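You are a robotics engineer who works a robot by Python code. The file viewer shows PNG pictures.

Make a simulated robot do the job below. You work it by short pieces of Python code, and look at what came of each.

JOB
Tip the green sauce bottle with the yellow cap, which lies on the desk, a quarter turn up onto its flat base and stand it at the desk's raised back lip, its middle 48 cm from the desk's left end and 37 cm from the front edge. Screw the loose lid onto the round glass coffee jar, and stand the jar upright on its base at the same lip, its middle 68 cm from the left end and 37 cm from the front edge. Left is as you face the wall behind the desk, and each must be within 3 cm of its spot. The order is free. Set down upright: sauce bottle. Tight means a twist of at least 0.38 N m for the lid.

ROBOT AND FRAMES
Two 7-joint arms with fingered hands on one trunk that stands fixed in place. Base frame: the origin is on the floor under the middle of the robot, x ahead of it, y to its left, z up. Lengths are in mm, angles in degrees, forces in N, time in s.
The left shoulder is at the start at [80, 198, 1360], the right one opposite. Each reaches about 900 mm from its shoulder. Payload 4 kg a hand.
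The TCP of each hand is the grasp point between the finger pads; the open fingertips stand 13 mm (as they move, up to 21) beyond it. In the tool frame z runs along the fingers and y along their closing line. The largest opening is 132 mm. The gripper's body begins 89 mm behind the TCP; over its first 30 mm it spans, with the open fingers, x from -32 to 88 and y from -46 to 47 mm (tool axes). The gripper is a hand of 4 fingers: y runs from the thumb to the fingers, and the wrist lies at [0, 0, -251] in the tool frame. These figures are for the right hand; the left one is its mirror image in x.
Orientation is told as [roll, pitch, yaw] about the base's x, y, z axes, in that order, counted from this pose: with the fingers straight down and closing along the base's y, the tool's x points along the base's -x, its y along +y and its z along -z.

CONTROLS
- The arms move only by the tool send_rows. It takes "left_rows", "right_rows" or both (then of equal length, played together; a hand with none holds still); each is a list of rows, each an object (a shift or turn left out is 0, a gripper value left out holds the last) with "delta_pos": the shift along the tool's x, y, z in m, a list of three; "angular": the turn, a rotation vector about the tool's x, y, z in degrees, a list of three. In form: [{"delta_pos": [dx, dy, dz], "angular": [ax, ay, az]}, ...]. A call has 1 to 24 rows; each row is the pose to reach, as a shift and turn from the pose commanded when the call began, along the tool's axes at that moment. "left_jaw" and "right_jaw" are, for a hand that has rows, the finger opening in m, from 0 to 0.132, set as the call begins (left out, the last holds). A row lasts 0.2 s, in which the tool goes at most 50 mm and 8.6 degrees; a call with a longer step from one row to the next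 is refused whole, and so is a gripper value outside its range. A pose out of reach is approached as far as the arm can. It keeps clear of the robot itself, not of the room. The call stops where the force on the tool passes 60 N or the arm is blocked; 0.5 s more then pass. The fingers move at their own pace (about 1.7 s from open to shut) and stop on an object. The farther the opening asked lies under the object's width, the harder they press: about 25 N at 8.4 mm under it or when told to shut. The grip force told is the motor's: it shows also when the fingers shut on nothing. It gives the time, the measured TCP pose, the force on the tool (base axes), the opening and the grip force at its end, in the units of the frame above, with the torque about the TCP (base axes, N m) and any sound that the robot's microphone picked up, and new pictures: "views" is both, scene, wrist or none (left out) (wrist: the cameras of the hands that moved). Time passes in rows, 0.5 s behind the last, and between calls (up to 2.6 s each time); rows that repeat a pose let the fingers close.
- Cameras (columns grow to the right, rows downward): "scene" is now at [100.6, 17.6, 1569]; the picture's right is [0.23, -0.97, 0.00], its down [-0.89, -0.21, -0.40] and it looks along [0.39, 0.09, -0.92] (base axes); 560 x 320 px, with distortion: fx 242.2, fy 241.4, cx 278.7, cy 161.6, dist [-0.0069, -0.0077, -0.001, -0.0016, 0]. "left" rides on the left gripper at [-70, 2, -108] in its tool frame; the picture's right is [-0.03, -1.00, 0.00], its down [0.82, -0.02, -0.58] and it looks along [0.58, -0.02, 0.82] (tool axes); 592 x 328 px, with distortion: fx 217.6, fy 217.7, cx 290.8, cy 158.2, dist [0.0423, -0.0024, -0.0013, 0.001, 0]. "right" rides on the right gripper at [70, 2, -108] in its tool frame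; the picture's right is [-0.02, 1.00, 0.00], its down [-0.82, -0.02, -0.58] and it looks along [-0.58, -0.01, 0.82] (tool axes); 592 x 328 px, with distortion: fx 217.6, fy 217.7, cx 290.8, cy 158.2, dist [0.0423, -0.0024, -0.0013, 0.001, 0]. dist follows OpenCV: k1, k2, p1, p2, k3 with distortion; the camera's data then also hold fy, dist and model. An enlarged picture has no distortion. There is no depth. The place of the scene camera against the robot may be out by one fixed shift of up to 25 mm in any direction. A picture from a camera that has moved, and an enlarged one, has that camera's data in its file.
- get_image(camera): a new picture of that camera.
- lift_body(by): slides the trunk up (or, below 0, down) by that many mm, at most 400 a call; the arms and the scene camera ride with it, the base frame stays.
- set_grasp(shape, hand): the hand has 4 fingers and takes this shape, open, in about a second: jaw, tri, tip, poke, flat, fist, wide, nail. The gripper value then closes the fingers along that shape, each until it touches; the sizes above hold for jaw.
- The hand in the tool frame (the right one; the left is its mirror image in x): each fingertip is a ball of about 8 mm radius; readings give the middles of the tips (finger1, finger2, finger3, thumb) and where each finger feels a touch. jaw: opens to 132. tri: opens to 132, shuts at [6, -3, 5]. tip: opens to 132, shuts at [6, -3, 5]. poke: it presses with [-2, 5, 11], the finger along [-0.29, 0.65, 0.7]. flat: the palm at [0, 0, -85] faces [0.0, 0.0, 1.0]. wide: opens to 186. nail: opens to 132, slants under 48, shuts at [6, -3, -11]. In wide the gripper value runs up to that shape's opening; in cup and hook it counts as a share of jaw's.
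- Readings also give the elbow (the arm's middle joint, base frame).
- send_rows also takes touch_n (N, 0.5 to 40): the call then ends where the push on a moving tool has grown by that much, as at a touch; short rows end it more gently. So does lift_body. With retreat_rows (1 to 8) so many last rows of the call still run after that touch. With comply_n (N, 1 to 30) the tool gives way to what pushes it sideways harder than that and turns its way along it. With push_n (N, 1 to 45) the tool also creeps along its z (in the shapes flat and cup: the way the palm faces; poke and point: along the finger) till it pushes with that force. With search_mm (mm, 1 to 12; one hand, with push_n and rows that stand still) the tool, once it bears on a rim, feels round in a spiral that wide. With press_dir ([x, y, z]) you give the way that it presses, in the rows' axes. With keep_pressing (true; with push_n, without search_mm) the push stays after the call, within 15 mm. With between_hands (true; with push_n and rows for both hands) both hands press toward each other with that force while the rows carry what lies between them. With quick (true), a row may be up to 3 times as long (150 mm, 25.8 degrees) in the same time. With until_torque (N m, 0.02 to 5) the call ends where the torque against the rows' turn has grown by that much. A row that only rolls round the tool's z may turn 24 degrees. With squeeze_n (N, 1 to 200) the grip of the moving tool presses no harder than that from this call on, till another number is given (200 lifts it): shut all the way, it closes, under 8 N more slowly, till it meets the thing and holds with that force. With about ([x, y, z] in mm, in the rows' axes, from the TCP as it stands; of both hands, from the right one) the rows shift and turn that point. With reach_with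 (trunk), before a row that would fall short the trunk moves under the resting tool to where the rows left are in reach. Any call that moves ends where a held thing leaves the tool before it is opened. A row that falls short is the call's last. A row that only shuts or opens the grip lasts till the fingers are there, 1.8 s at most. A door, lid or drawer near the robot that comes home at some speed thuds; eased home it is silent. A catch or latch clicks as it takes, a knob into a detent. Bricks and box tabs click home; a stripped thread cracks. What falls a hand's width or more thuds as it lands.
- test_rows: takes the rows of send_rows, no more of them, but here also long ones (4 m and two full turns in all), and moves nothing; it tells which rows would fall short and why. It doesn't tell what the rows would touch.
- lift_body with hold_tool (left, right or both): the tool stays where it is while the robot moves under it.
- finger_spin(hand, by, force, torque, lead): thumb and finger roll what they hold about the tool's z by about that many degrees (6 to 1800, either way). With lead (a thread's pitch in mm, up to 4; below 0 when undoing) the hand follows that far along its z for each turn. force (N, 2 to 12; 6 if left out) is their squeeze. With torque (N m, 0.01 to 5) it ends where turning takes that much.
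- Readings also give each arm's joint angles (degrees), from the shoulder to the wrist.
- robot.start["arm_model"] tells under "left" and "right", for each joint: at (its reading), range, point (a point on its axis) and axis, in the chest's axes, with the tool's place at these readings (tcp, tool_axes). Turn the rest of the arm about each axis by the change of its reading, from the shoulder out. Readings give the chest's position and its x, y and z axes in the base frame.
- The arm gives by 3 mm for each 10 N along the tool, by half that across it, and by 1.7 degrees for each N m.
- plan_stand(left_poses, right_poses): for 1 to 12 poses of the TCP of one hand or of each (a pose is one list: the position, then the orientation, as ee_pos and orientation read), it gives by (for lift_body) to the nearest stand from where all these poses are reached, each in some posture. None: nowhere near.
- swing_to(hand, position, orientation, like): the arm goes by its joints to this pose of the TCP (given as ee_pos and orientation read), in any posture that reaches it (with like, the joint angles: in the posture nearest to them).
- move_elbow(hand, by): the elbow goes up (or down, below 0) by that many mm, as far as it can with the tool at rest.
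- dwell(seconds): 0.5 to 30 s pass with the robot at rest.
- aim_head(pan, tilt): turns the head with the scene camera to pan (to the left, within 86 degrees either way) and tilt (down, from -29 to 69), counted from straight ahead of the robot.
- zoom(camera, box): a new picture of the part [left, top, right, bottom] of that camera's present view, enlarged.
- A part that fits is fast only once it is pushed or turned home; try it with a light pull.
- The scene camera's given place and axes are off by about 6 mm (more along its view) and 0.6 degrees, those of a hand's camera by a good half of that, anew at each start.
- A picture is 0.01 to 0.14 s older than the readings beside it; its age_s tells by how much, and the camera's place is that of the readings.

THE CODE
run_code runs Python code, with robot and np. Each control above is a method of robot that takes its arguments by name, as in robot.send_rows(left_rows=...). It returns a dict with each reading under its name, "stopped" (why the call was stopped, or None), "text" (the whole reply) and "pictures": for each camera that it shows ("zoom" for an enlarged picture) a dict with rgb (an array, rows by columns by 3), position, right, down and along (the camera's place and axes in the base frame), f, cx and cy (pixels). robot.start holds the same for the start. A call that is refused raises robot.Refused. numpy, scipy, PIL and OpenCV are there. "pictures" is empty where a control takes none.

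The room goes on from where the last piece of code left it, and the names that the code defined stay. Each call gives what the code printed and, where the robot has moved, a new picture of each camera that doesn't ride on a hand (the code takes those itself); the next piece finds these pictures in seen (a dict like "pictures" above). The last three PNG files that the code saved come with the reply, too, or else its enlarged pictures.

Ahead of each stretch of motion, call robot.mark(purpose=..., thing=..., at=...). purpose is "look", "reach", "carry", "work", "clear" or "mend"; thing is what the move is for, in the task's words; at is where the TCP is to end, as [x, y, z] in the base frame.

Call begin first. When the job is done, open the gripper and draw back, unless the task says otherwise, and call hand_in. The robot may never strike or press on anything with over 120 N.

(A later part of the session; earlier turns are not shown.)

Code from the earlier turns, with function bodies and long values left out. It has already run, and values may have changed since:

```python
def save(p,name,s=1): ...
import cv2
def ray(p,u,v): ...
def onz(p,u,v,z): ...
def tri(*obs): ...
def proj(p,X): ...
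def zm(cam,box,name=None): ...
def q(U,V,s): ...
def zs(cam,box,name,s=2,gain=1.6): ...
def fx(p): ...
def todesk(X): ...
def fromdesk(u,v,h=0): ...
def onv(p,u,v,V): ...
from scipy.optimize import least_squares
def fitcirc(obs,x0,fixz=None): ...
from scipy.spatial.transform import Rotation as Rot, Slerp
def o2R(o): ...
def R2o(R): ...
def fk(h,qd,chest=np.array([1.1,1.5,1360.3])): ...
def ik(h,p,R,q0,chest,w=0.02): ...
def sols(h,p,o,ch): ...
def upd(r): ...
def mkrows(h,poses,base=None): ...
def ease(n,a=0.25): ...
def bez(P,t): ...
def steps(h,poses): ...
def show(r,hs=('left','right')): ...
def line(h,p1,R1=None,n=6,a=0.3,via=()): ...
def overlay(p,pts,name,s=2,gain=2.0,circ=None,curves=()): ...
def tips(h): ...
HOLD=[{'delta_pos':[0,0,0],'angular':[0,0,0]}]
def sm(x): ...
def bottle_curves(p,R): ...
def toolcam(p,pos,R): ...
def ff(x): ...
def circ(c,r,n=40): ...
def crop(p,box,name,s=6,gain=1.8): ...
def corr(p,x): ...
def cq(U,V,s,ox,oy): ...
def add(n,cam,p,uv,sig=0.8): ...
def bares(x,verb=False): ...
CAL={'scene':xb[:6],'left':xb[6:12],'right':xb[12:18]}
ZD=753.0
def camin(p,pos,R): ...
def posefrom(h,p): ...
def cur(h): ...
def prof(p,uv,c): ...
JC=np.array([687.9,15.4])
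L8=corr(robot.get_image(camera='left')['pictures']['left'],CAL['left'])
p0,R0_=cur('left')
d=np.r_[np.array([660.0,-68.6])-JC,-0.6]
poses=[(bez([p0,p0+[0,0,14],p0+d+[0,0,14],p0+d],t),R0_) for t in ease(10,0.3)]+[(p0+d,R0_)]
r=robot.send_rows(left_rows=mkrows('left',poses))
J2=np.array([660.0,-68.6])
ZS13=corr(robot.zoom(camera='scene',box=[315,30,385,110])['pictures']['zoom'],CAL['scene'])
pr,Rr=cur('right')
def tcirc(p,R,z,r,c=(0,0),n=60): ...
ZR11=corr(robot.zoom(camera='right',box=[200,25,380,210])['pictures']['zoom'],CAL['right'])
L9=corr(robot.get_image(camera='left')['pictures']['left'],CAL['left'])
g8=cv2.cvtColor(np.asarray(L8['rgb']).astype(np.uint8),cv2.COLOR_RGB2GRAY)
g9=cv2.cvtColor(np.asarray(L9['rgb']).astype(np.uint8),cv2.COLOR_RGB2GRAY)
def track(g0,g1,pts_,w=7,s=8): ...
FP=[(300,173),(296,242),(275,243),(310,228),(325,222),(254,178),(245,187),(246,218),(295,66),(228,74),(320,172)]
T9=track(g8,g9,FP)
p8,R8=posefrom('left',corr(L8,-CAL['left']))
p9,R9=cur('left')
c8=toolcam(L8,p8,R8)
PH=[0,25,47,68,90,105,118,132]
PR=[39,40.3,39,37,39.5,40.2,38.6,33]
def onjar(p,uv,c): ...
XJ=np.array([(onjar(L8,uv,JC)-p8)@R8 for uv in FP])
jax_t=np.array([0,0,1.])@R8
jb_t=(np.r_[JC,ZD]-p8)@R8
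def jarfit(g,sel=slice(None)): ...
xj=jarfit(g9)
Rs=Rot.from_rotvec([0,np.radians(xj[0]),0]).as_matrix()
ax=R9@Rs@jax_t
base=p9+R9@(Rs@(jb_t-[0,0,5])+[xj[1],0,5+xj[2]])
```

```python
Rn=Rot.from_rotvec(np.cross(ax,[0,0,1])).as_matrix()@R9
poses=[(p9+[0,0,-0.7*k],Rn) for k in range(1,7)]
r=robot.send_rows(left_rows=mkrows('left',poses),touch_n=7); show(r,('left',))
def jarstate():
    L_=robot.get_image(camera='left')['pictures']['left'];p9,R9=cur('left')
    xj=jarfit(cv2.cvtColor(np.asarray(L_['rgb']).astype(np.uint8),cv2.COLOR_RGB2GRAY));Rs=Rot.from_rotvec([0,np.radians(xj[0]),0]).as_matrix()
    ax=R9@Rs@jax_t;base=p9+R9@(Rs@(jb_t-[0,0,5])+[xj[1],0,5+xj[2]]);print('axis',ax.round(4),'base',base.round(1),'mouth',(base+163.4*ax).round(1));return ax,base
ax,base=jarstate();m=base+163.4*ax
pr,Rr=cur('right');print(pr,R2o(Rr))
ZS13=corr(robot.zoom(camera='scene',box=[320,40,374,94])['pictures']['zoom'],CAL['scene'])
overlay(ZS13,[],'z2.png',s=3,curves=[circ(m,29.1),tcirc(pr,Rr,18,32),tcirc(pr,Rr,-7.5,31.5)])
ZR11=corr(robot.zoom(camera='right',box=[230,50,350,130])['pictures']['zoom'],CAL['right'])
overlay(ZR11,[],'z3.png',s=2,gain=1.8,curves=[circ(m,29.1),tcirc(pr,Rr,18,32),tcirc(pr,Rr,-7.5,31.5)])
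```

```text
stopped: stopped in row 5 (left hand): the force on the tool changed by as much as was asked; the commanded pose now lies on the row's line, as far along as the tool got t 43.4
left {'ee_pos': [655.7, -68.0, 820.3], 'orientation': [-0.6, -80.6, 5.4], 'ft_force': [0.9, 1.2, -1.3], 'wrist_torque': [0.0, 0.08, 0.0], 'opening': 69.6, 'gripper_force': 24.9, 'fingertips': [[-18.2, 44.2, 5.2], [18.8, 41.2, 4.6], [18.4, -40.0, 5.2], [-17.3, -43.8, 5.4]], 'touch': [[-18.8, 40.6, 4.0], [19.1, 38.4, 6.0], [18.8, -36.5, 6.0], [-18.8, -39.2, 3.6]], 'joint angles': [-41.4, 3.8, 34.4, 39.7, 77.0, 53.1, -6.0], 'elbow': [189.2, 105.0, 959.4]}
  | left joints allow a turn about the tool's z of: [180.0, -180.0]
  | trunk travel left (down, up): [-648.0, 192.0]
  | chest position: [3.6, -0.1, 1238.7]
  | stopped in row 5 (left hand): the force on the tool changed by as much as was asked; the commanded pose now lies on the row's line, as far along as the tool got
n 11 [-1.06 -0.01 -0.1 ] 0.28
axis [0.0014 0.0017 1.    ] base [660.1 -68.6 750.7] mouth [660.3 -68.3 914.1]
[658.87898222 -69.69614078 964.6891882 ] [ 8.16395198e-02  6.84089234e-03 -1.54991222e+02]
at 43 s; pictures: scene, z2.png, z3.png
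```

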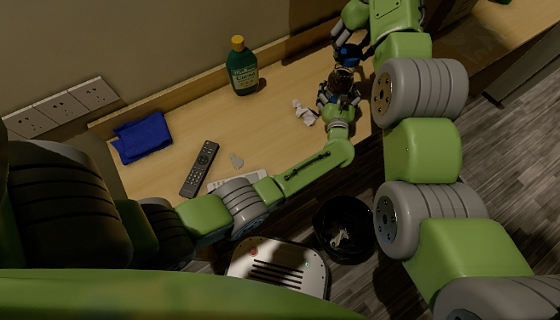

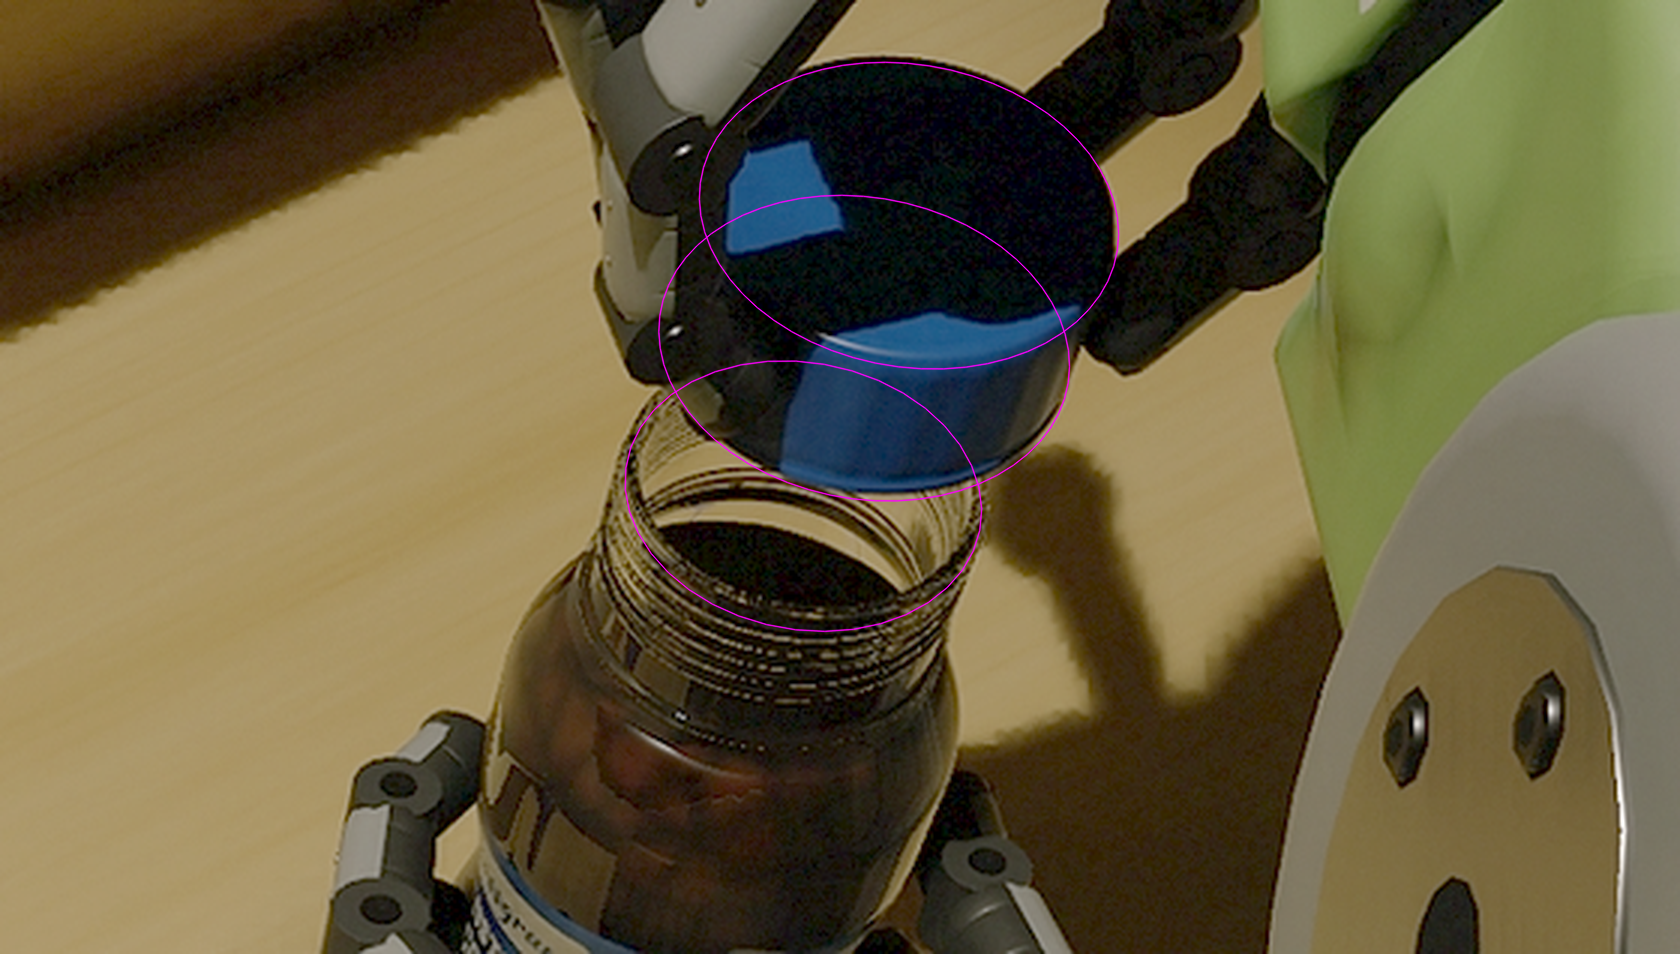

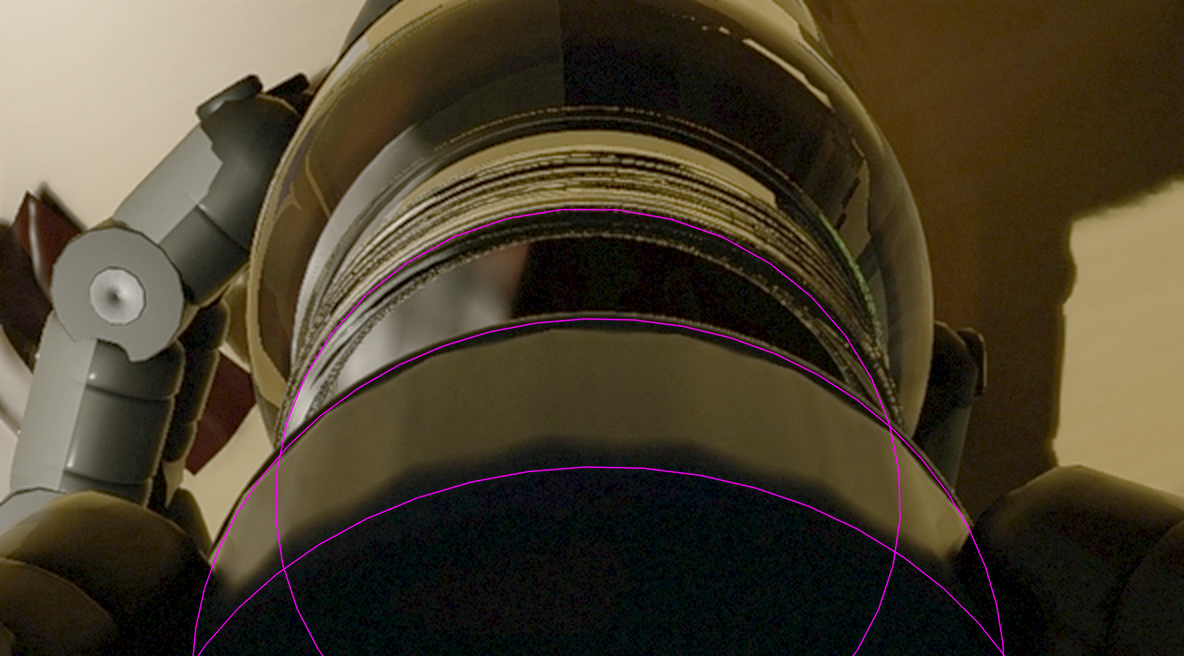

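```python
robot.mark(purpose='carry',thing='lid of the coffee jar',at=[660,-69,916])
zs_=np.r_[np.arange(1,6)*5,25+np.arange(1,13)*2.5]
poses=[(pr+[0.6*min(1,z/15),0.2*min(1,z/15),-z],Rr) for z in zs_]
r=robot.send_rows(right_rows=mkrows('right',poses),touch_n=5); show(r);print(cur('right')[0],R2o(cur('right')[1]))
def lookjar():
    pr,Rr=cur('right')
    Z=corr(robot.zoom(camera='scene',box=[318,45,372,99])['pictures']['zoom'],CAL['scene'])
    overlay(Z,[],'z2.png',s=2,curves=[tcirc(pr,Rr,18,32)])
    Z=corr(robot.get_image(camera='right')['pictures']['right'],CAL['right']);overlay(Z,[],'r1.png',curves=[tcirc(pr,Rr,-7.5,31.5)])
    Z=corr(robot.zoom(camera='left',box=[190,0,400,100])['pictures']['zoom'],CAL['left']);overlay(Z,[],'l1.png')
lookjar()
```

```text
stopped: stopped in row 10 (right hand): the force on the tool changed by as much as was asked; the commanded pose now lies on the row's line, as far along as the tool got t 45.9
left {'ee_pos': [655.8, -67.8, 820.3], 'orientation': [-0.6, -80.6, 5.5], 'ft_force': [-0.4, -0.3, -3.2], 'wrist_torque': [-0.02, 0.11, 0.02], 'opening': 69.6, 'gripper_force': 25.0, 'fingertips': [[-18.2, 44.2, 5.2], [18.8, 41.2, 4.6], [18.4, -40.0, 5.2], [-17.3, -43.8, 5.4]], 'touch': [[-18.9, 39.7, 4.0], [19.6, 37.9, 6.7], [19.7, -36.4, 6.2], [-19.3, -39.0, 4.6]], 'joint angles': [-41.4, 3.8, 34.5, 39.7, 77.1, 53.2, -6.0], 'elbow': [189.2, 105.0, 959.4]}
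right {'ee_pos': [661.0, -67.2, 934.0], 'orientation': [0.0, 0.1, -155.0], 'ft_force': [-0.5, 0.6, 0.4], 'wrist_torque': [-0.02, 0.01, 0.01], 'opening': 49.4, 'gripper_force': 25.4, 'fingertips': [[18.2, 32.2, 5.0], [-18.1, 31.3, 4.4], [-18.0, -31.3, 4.6], [19.5, -31.9, 5.2]], 'touch': [[16.8, 27.7, 4.4], [-17.0, 27.3, 4.8], [-15.6, -28.4, 4.9], [17.1, -27.6, 4.3]], 'joint angles': [-12.7, 44.2, 43.8, 15.8, 132.7, 130.3, -149.4], 'elbow': [357.5, -132.6, 1147.5]}
  | right joints allow a turn about the tool's z of: [340.0, -20.0]
  | trunk travel left (down, up): [-648.0, 192.0]
  | chest position: [4.0, 0.0, 1238.7]
  | stopped in row 10 (right hand): the force on the tool changed by as much as was asked; the commanded pose now lies on the row's line, as far along as the tool got
[660.89752489 -68.27675058 932.42154521] [ 3.08797909e-02  6.34893761e-02 -1.55069144e+02]
at 46 s; pictures: scene, z2.png, r1.png, l1.png
```

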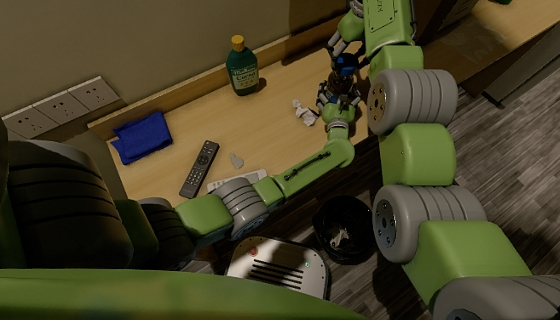

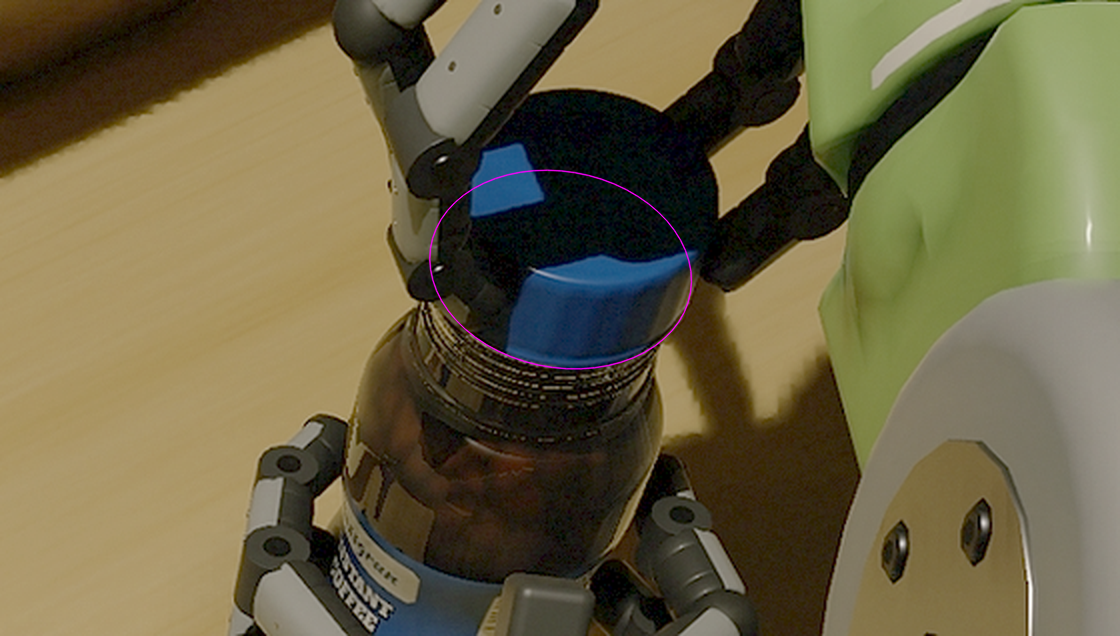

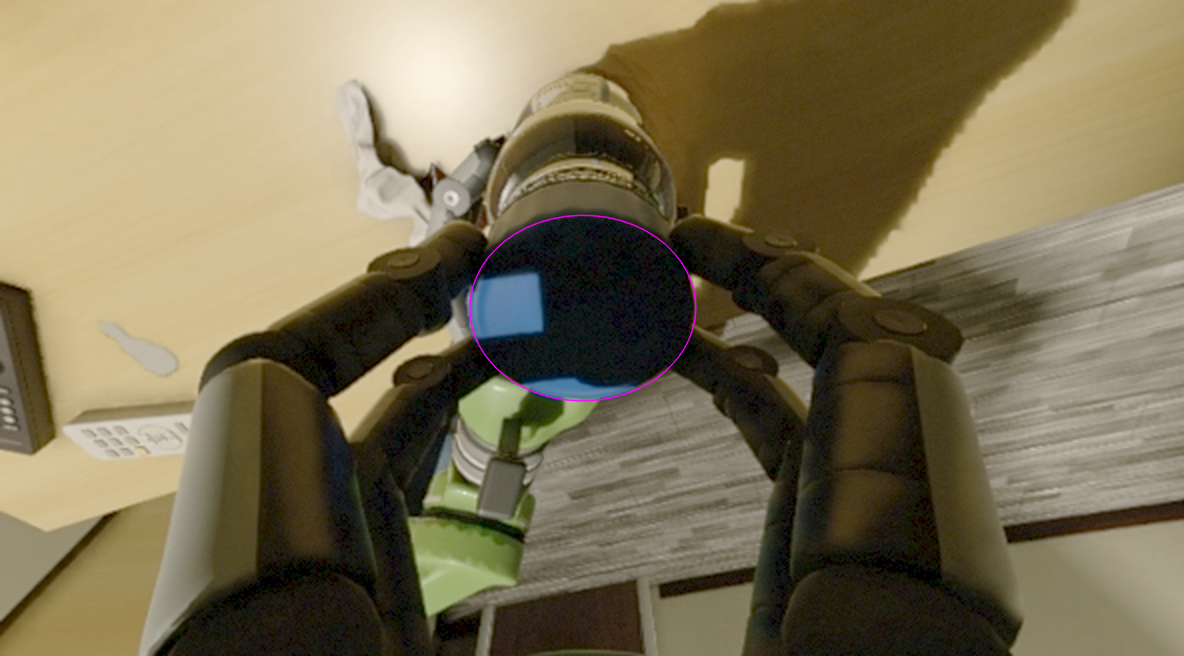

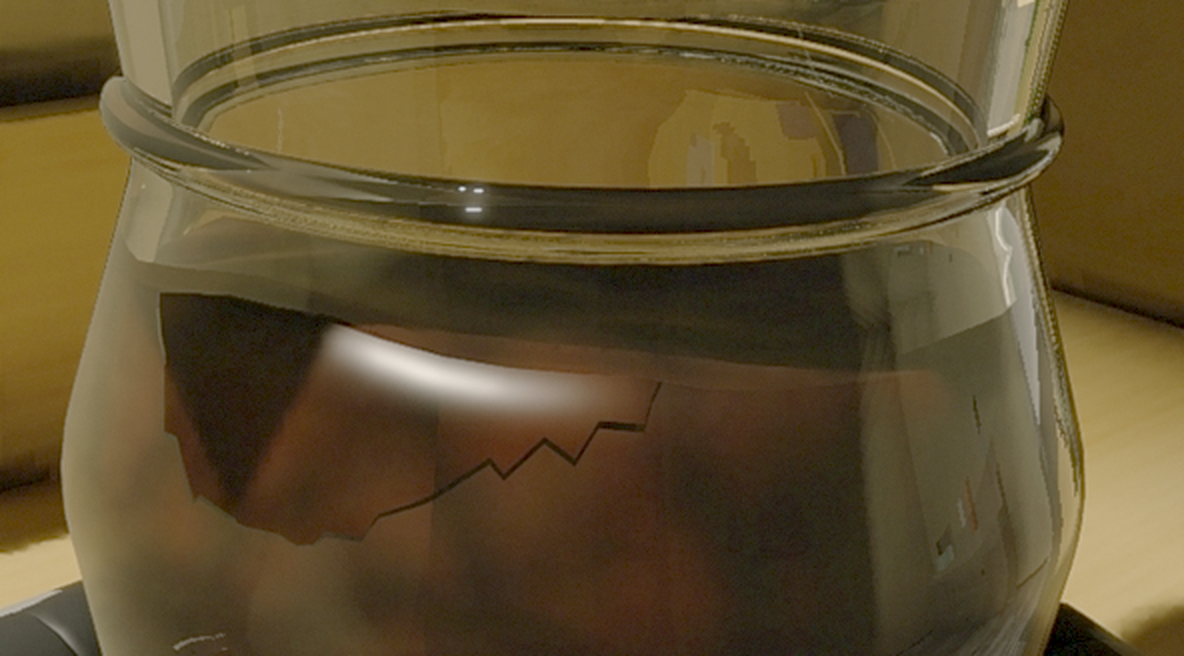

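```python
ZA=corr(robot.zoom(camera='scene',box=[320,48,368,100])['pictures']['zoom'],CAL['scene'])
overlay(ZA,[],'z2.png',s=3,gain=2.4)
ZB=corr(robot.zoom(camera='right',box=[230,50,350,125])['pictures']['zoom'],CAL['right'])
overlay(ZB,[],'z3.png',s=3,gain=2.0)
```

```text
at 46 s; pictures: z2.png, z3.png
```

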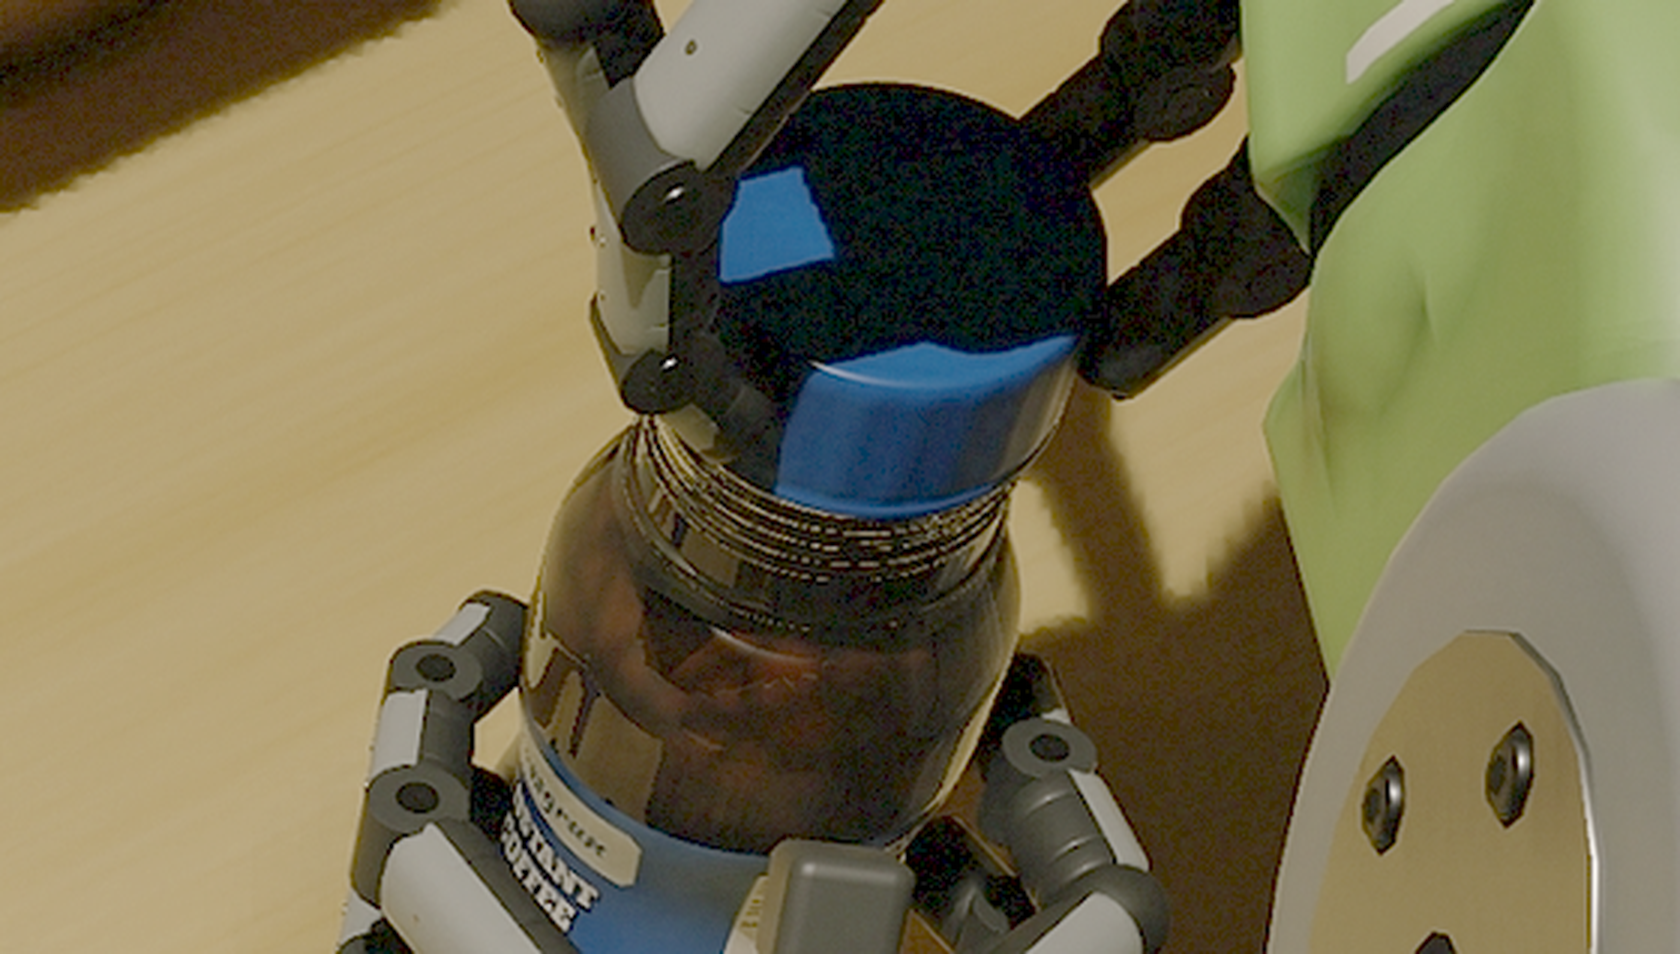

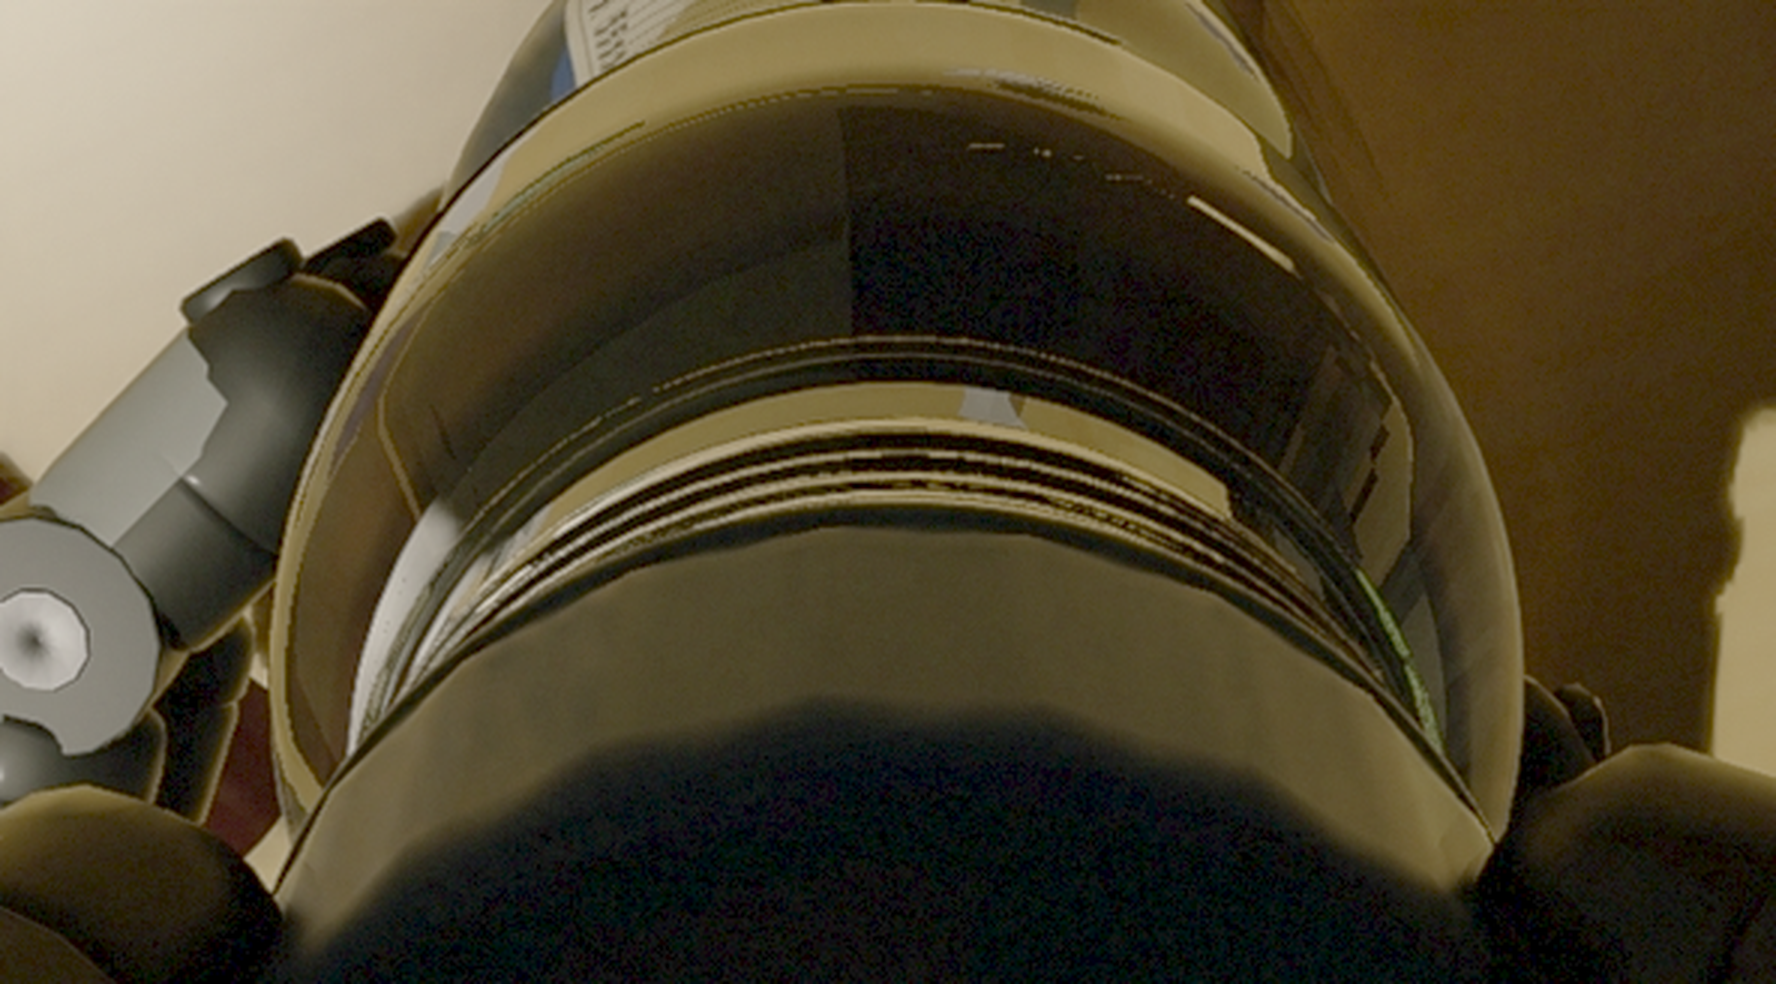

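```python
def fc(obs,x0):
    def f(x): return np.array([np.linalg.norm(onz(p,*uv,x[2])[:2]-x[:2])-x[3] for p,uv in obs])
    r=least_squares(f,x0); return r.x.round(2),r.fun.round(2)
lidb=[(ZA,q(*a,3)) for a in [(665,422),(700,455),(778,497),(830,513),(885,519),(945,511),(1005,483),(1040,452),(1058,425)]]+[(ZB,q(*a,3)) for a in [(274,890),(325,790),(440,665),(620,555),(800,509),(905,502),(1040,515),(1220,585),(1380,698),(1495,843)]]
ring=[(ZA,q(*a,3)) for a in [(620,475),(640,530),(715,597),(800,624),(860,628),(925,610),(975,565)]]+[(ZB,q(*a,3)) for a in [(372,690),(420,585),(500,490),(660,389),(800,345),(905,336),(1050,351),(1200,418),(1310,505),(1400,650)]]
print(fc(lidb,[660,-68,915,32]));print(fc(ring,[660,-68,888,31]))
bul=[(ZB,q(*a,3)) for a in [(272,650),(297,490),(375,320),(1523,660),(1490,470),(1400,310)]]+[(ZA,q(*a,3)) for a in [(523,640),(545,540),(1020,600),(995,695)]]
for c in ([660,-68.5],[661,-68.5],[660,-67.5]): print([prof(p,uv,np.array(c)) for p,uv in bul])
```

```text
(array([660.66, -67.83, 915.11,  32.53]), array([ 1.41,  0.48, -0.61, -0.41, -0.12, -0.06, -0.21,  0.03,  0.34,
       -0.48, -0.33, -0.3 , -0.07, -0.01,  0.09,  0.19, -0.1 , -0.05,
        0.21]))
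(array([662.33, -67.45, 887.46,  30.86]), array([ 0.54,  0.21, -0.2 , -0.32,  0.34,  0.3 , -0.61, -0.09, -0.01,
       -0.12, -0.38, -0.25, -0.16,  0.16,  0.14,  0.32,  0.14]))
[(140, 37.4), (122, 40.0), (89, 40.7), (144, 37.7), (124, 40.7), (89, 40.8), (87, 39.9), (111, 40.7), (126, 36.9), (104, 39.0)]
[(143, 37.3), (125, 39.8), (92, 40.5), (146, 36.8), (125, 39.9), (91, 40.0), (86, 39.9), (110, 40.6), (125, 37.0), (103, 39.2)]
[(140, 36.4), (122, 39.0), (88, 39.7), (146, 38.2), (126, 41.3), (92, 41.3), (87, 38.9), (111, 39.7), (126, 37.8), (105, 39.9)]
at 46 s; pictures: none, as the robot has not moved
```

```python
robot.mark(purpose='work',thing='lid of the coffee jar',at=[661,-68,918])
r=robot.send_rows(right_rows=HOLD*2,push_n=8,search_mm=3); show(r);print(cur('right')[0],R2o(cur('right')[1]))
lookjar()
```

```text
stopped: None t 64.0
left {'ee_pos': [655.6, -67.2, 820.5], 'orientation': [-1.9, -80.3, 6.8], 'ft_force': [1.0, 2.9, -2.4], 'mean force': [0.39, 0.23, -3.15], 'wrist_torque': [-0.15, 0.28, -0.05], 'opening': 68.4, 'gripper_force': 25.0, 'fingertips': [[-18.2, 44.2, 5.2], [18.8, 41.2, 4.6], [18.4, -40.0, 5.2], [-18.5, -43.3, 4.7]], 'touch': [[-19.3, 40.2, 3.1], [18.7, 37.9, 6.1], [19.1, -35.8, 6.6], [-18.9, -39.2, 4.0]], 'joint angles': [-41.2, 3.8, 34.6, 39.6, 77.6, 52.9, -6.1], 'elbow': [189.2, 105.0, 959.4]}
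right {'ee_pos': [660.5, -66.0, 914.5], 'orientation': [0.2, 0.4, -155.1], 'ft_force': [0.0, -3.5, 10.0], 'mean force': [-0.39, -0.15, 4.93], 'wrist_torque': [0.0, -0.03, 0.03], 'opening': 49.5, 'gripper_force': 25.1, 'fingertips': [[18.0, 32.2, 3.3], [-17.9, 32.2, 3.5], [-18.2, -32.4, 5.1], [17.8, -33.6, 4.9]], 'touch': [[16.2, 27.5, 4.3], [-17.2, 27.8, 4.1], [-16.0, -27.8, 4.9], [16.9, -27.7, 4.6]], 'joint angles': [-12.9, 43.1, 41.6, 17.8, 134.3, 127.6, -147.5], 'elbow': [357.3, -133.1, 1136.0]}
  | right joints allow a turn about the tool's z of: [330.0, -30.0]
  | the right tool went since the first touch: [-0.6, 1.4, -0.1]
  | trunk travel left (down, up): [-648.0, 192.0]
  | chest position: [3.4, -0.5, 1237.4]
[660.0081623  -66.66791261 913.80533578] [   0.33763716    0.31725479 -155.00771554]
at 64 s; pictures: scene, z2.png, r1.png, l1.png
```

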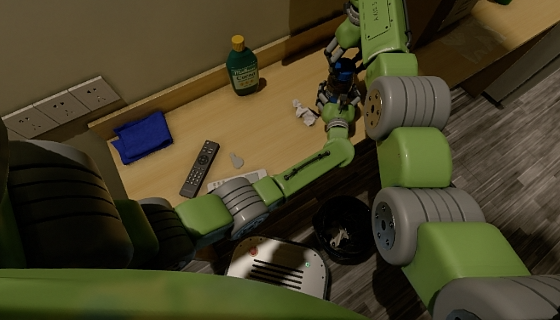

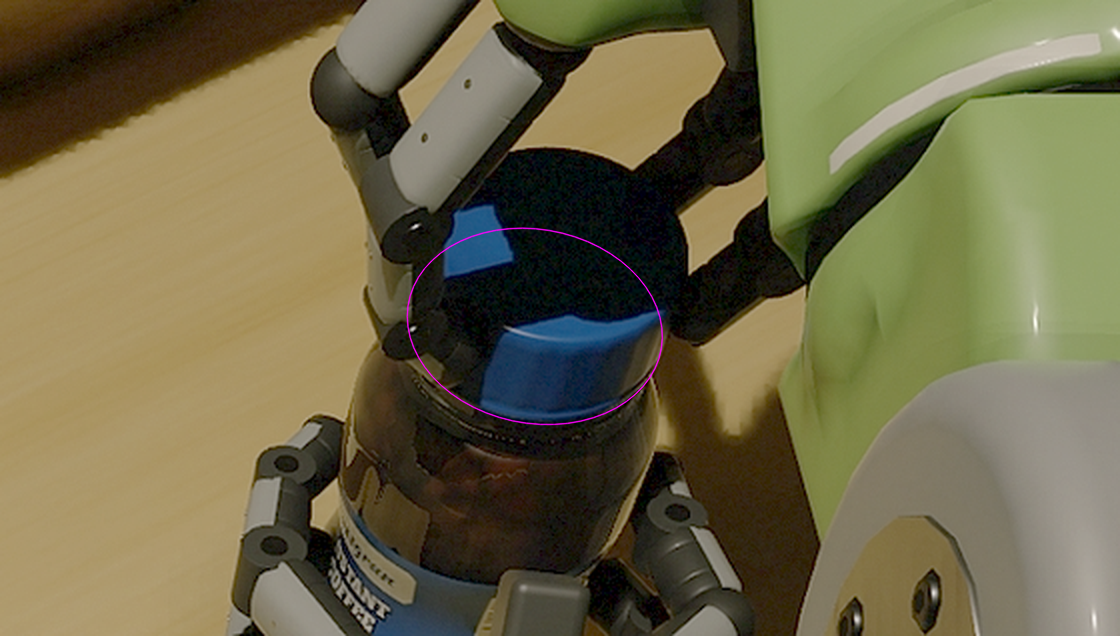

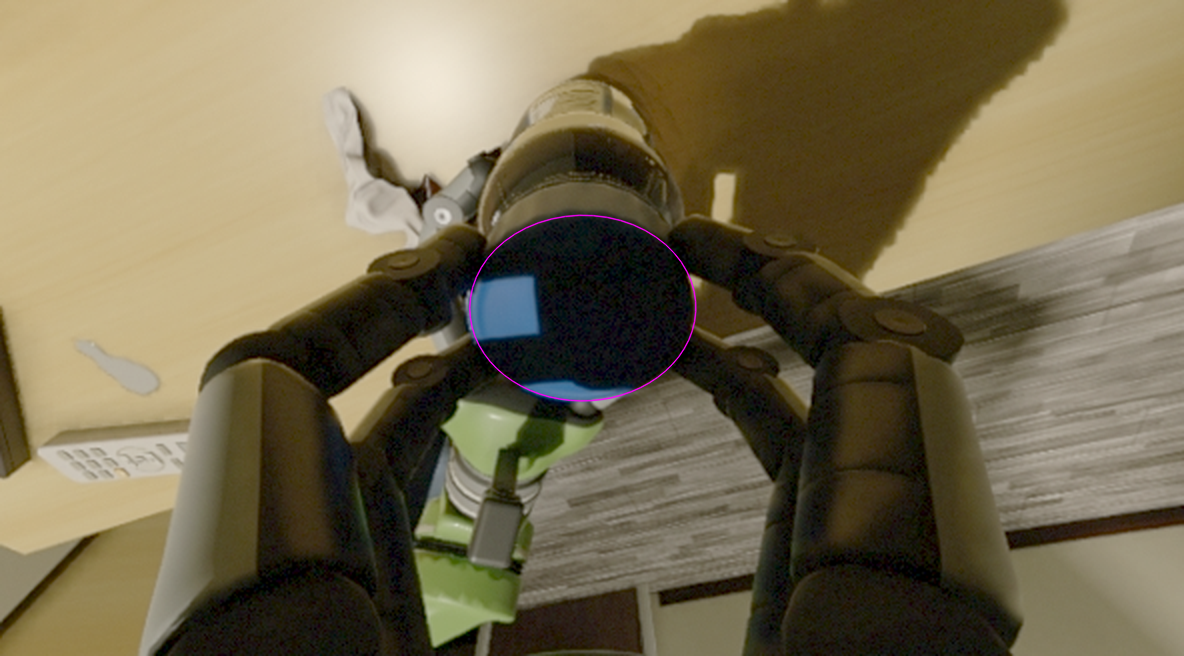

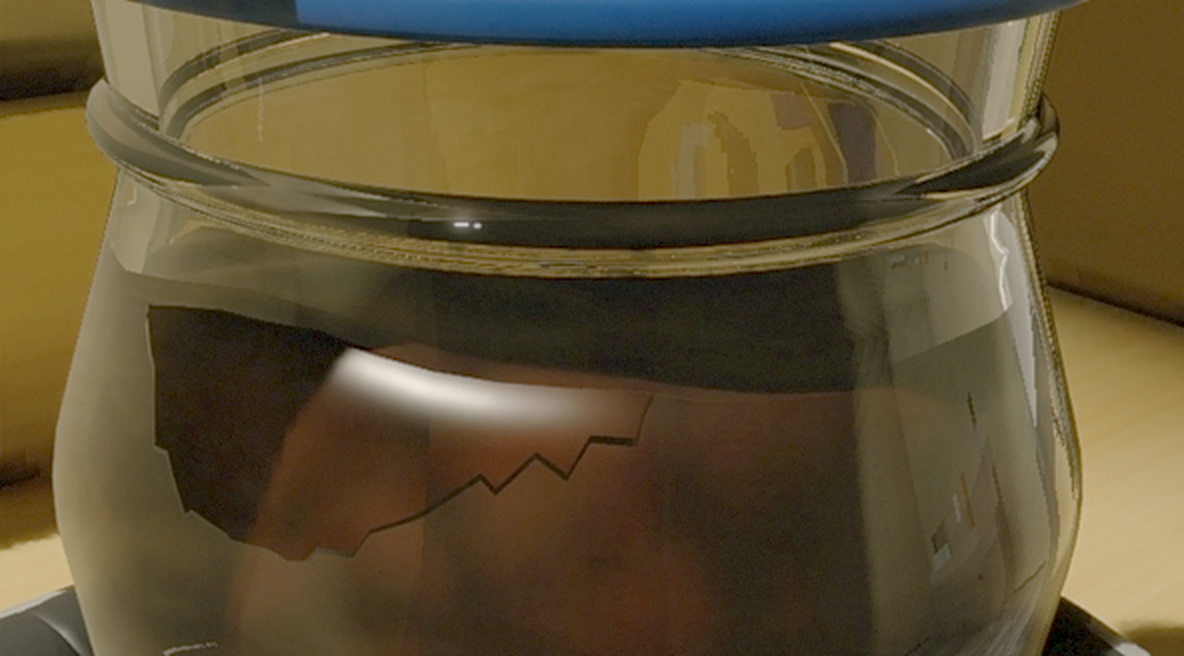

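```python
pr,Rr=cur('right')
sh=[float(x) for x in Rr.T@np.array([0.3,-1.6,0.8])/1000]
inc=[6,13]+[18]*10+[15,12,10,9,8,8,8,8,8,8,8,8]
ang=np.cumsum(inc);print(ang[-1])
rows=[{'delta_pos':sh,'angular':[0,0,float(a)]} for a in ang]
print(robot.test_rows(right_rows=rows)['text'])
robot.mark(purpose='work',thing='lid of the coffee jar',at=[660,-68,910])
r=robot.send_rows(right_rows=rows,push_n=5,until_torque=0.3); show(r);print(cur('right')[0],R2o(cur('right')[1]))
lookjar()
```

```text
309
every row is in reach
right fingertips at the last pose, as now bent (base frame): [[695.0, -58.0, 907.0], [686.0, -93.0, 907.0], [624.0, -77.0, 905.0], [632.0, -42.0, 905.0]]
stopped: stopped in row 19 (right hand): the torque grew by the amount asked; the commanded pose is now the measured one t 68.3
left {'ee_pos': [655.4, -67.6, 820.6], 'orientation': [-0.5, -79.9, 5.3], 'ft_force': [0.0, 1.8, -2.6], 'wrist_torque': [-0.06, 0.25, 0.22], 'opening': 68.4, 'gripper_force': 24.9, 'fingertips': [[-18.2, 44.2, 5.2], [18.8, 41.2, 4.6], [18.4, -40.0, 5.2], [-18.5, -43.3, 4.7]], 'touch': [[-19.6, 39.6, 3.3], [19.3, 37.7, 6.3], [19.0, -36.1, 6.3], [-19.5, -38.5, 4.3]], 'joint angles': [-41.3, 3.2, 35.5, 39.8, 78.6, 52.7, -7.3], 'elbow': [187.7, 101.4, 961.3]}
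right {'ee_pos': [661.8, -66.9, 912.3], 'orientation': [0.2, -0.6, -52.0], 'ft_force': [-0.3, -1.4, 1.3], 'wrist_torque': [0.01, 0.01, -0.26], 'opening': 49.5, 'gripper_force': 24.6, 'fingertips': [[18.0, 32.2, 3.3], [-17.9, 32.2, 3.5], [-18.0, -31.8, 4.1], [17.8, -33.6, 4.9]], 'touch': [[15.5, 27.8, 4.4], [-16.9, 27.2, 4.3], [-16.0, -27.3, 4.1], [17.0, -27.5, 6.0]], 'joint angles': [-13.0, 52.6, 5.8, 54.5, 119.7, 147.4, 95.0], 'elbow': [369.0, -130.2, 1080.1]}
  | right joints allow a turn about the tool's z of: [70.0, -280.0]
  | trunk travel left (down, up): [-648.0, 192.0]
  | chest position: [3.8, 0.5, 1239.0]
  | stopped in row 19 (right hand): the torque grew by the amount asked; the commanded pose is now the measured one
[660.80463244 -67.12226935 912.05728248] [  0.08184558  -0.61673474 -51.90999523]
at 68 s; pictures: scene, z2.png, r1.png, l1.png
```

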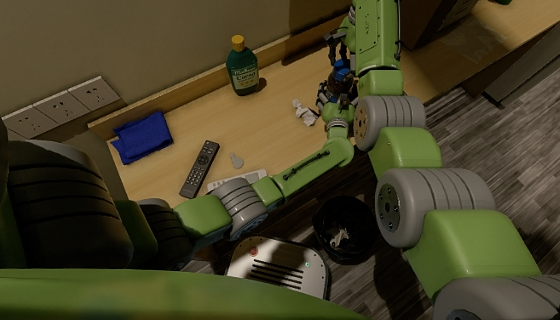

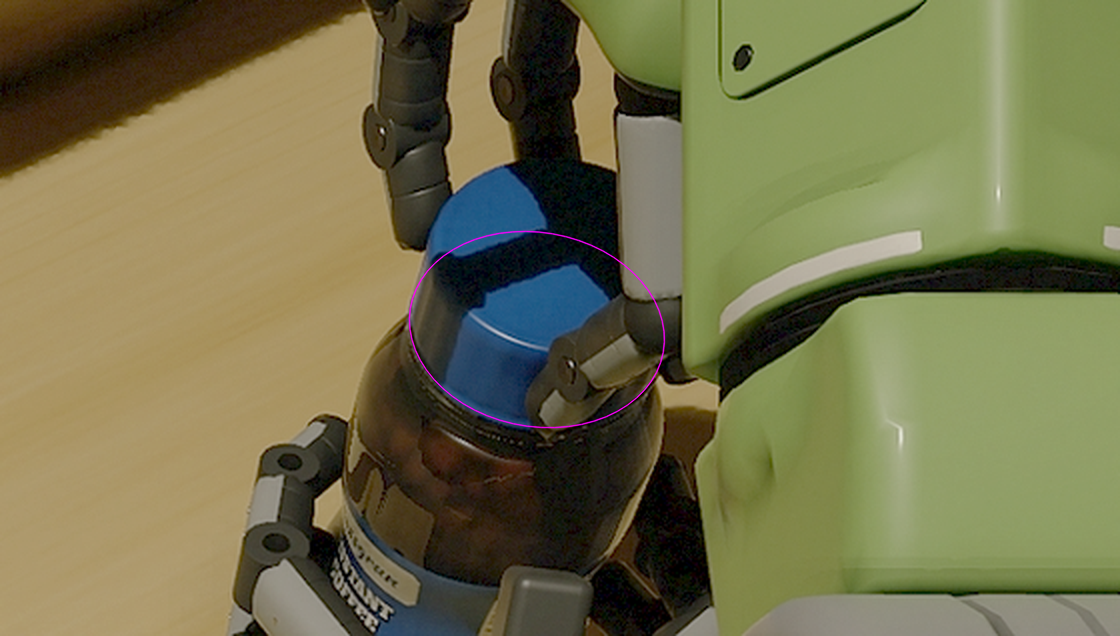

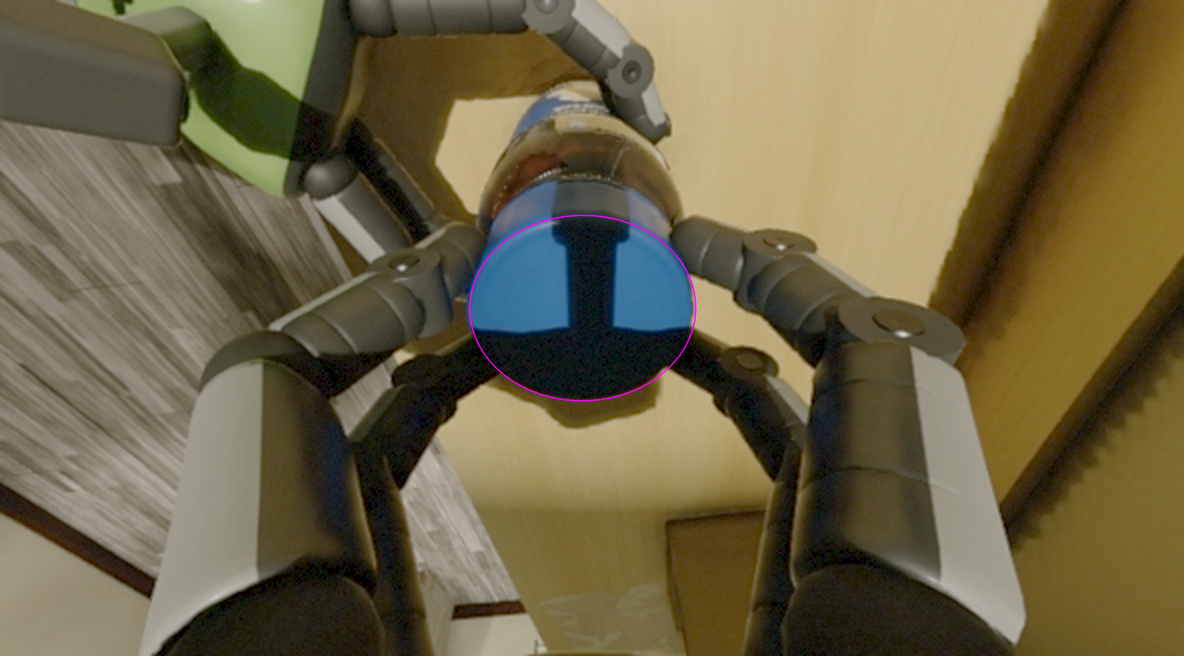

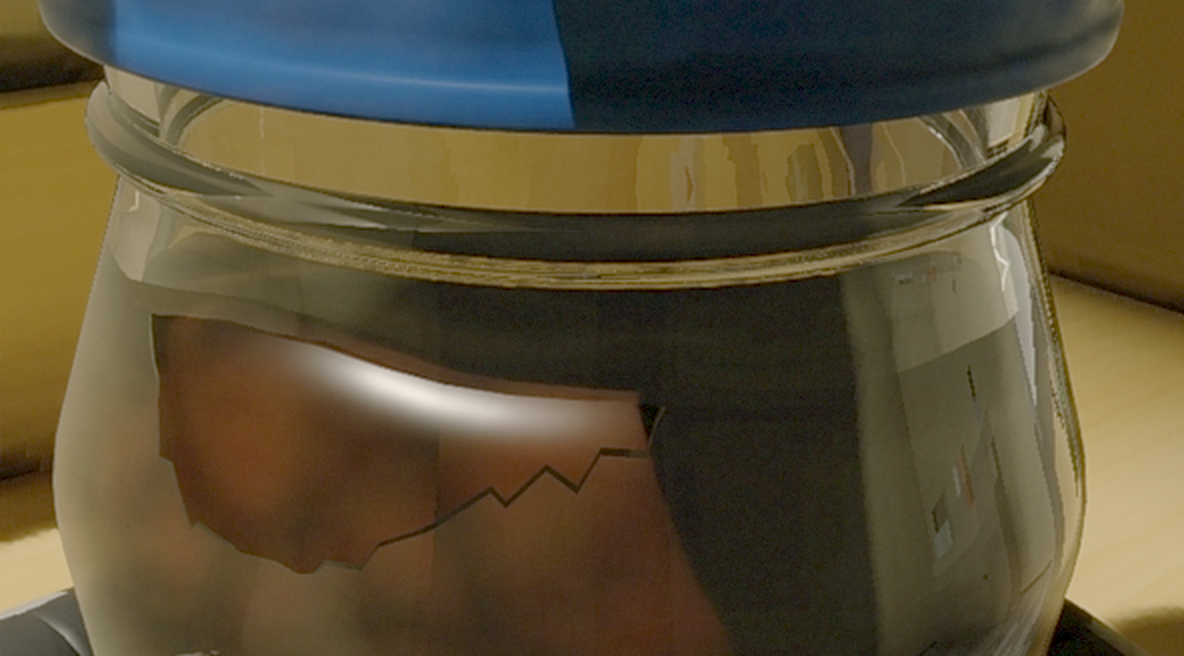

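```python
rows=[{'delta_pos':[0,0,0],'angular':[0,0,float(a)]} for a in (1,2,3,4,4)]
r=robot.send_rows(right_rows=rows,until_torque=0.85); show(r);print(cur('right')[0],R2o(cur('right')[1]))
```

```text
stopped: None t 70.6
left {'ee_pos': [654.7, -69.6, 821.3], 'orientation': [-1.2, -80.2, 4.9], 'ft_force': [-2.3, 1.6, 0.7], 'wrist_torque': [-0.13, 0.19, -0.38], 'opening': 68.3, 'gripper_force': 25.3, 'fingertips': [[-18.2, 44.2, 5.2], [18.8, 41.2, 4.6], [18.4, -40.0, 5.2], [-18.5, -43.3, 4.7]], 'touch': [[-19.3, 40.3, 2.7], [18.6, 38.4, 6.3], [19.3, -35.8, 5.7], [-19.5, -38.5, 1.9]], 'joint angles': [-40.9, 2.4, 35.7, 40.4, 78.8, 51.1, -6.8], 'elbow': [187.3, 105.7, 960.2]}
right {'ee_pos': [659.7, -68.5, 911.6], 'orientation': [0.2, -0.4, -55.1], 'ft_force': [0.5, -1.5, -0.2], 'wrist_torque': [-0.04, -0.06, 0.43], 'opening': 49.6, 'gripper_force': 25.2, 'fingertips': [[18.0, 32.2, 3.3], [-17.9, 32.2, 3.5], [-18.0, -31.8, 4.1], [17.8, -33.6, 4.9]], 'touch': [[15.1, 28.1, 3.9], [-17.2, 28.3, 3.2], [-16.1, -27.9, 3.9], [16.0, -28.5, 4.6]], 'joint angles': [-12.9, 52.5, 5.6, 55.0, 119.5, 147.9, 97.9], 'elbow': [368.5, -130.6, 1080.0]}
  | right joints allow a turn about the tool's z of: [70.0, -290.0]
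  | trunk travel left (down, up): [-648.0, 192.0]
  | chest position: [3.5, 0.1, 1239.1]
[659.46878357 -67.31188146 912.31605696] [  0.29746092  -0.50723645 -55.1129663 ]
at 71 s; pictures: scene
```

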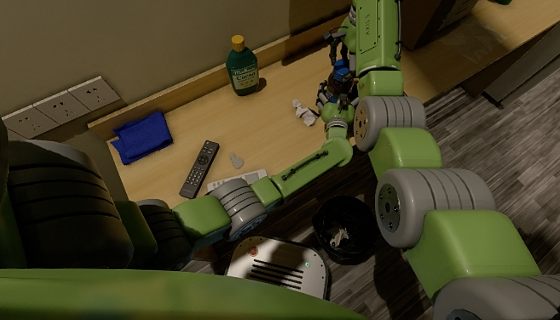

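```python
rows=[{'delta_pos':[0,0,0],'angular':[0,0,float(a)]} for a in (1,2,2)]
r=robot.send_rows(right_rows=rows,until_torque=0.35); show(r);print(cur('right')[0],R2o(cur('right')[1]))
lookjar()
```

```text
stopped: None t 71.7
left {'ee_pos': [654.5, -69.8, 821.4], 'orientation': [-1.1, -80.1, 4.6], 'ft_force': [-2.4, 2.8, 0.3], 'wrist_torque': [-0.1, 0.18, -0.51], 'opening': 68.4, 'gripper_force': 25.1, 'fingertips': [[-18.2, 44.2, 5.2], [18.8, 41.2, 4.6], [18.4, -40.0, 5.2], [-18.5, -43.3, 4.7]], 'touch': [[-19.1, 41.0, 2.3], [18.2, 38.1, 6.1], [18.4, -35.3, 5.3], [-19.2, -39.0, 2.4]], 'joint angles': [-40.8, 2.3, 35.7, 40.5, 78.8, 50.7, -6.7], 'elbow': [186.9, 107.0, 962.4]}
right {'ee_pos': [659.2, -68.8, 911.6], 'orientation': [0.3, -0.6, -56.8], 'ft_force': [0.5, -1.1, 2.8], 'wrist_torque': [-0.02, -0.06, 0.54], 'opening': 49.4, 'gripper_force': 24.8, 'fingertips': [[18.0, 32.2, 3.3], [-17.9, 32.2, 3.5], [-18.0, -31.8, 4.1], [17.8, -33.6, 4.9]], 'touch': [[15.4, 28.0, 4.3], [-17.3, 28.3, 4.5], [-15.3, -28.7, 4.4], [17.0, -27.6, 4.7]], 'joint angles': [-12.9, 52.1, 5.7, 55.6, 119.3, 148.0, 99.4], 'elbow': [364.8, -132.0, 1076.7]}
  | right joints allow a turn about the tool's z of: [70.0, -290.0]
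  | trunk travel left (down, up): [-648.0, 192.0]
  | chest position: [2.4, 0.9, 1239.1]
[657.87671532 -69.49536279 910.60875236] [  0.38422019  -0.66392264 -56.93208196]
at 72 s; pictures: scene, z2.png, r1.png, l1.png
```

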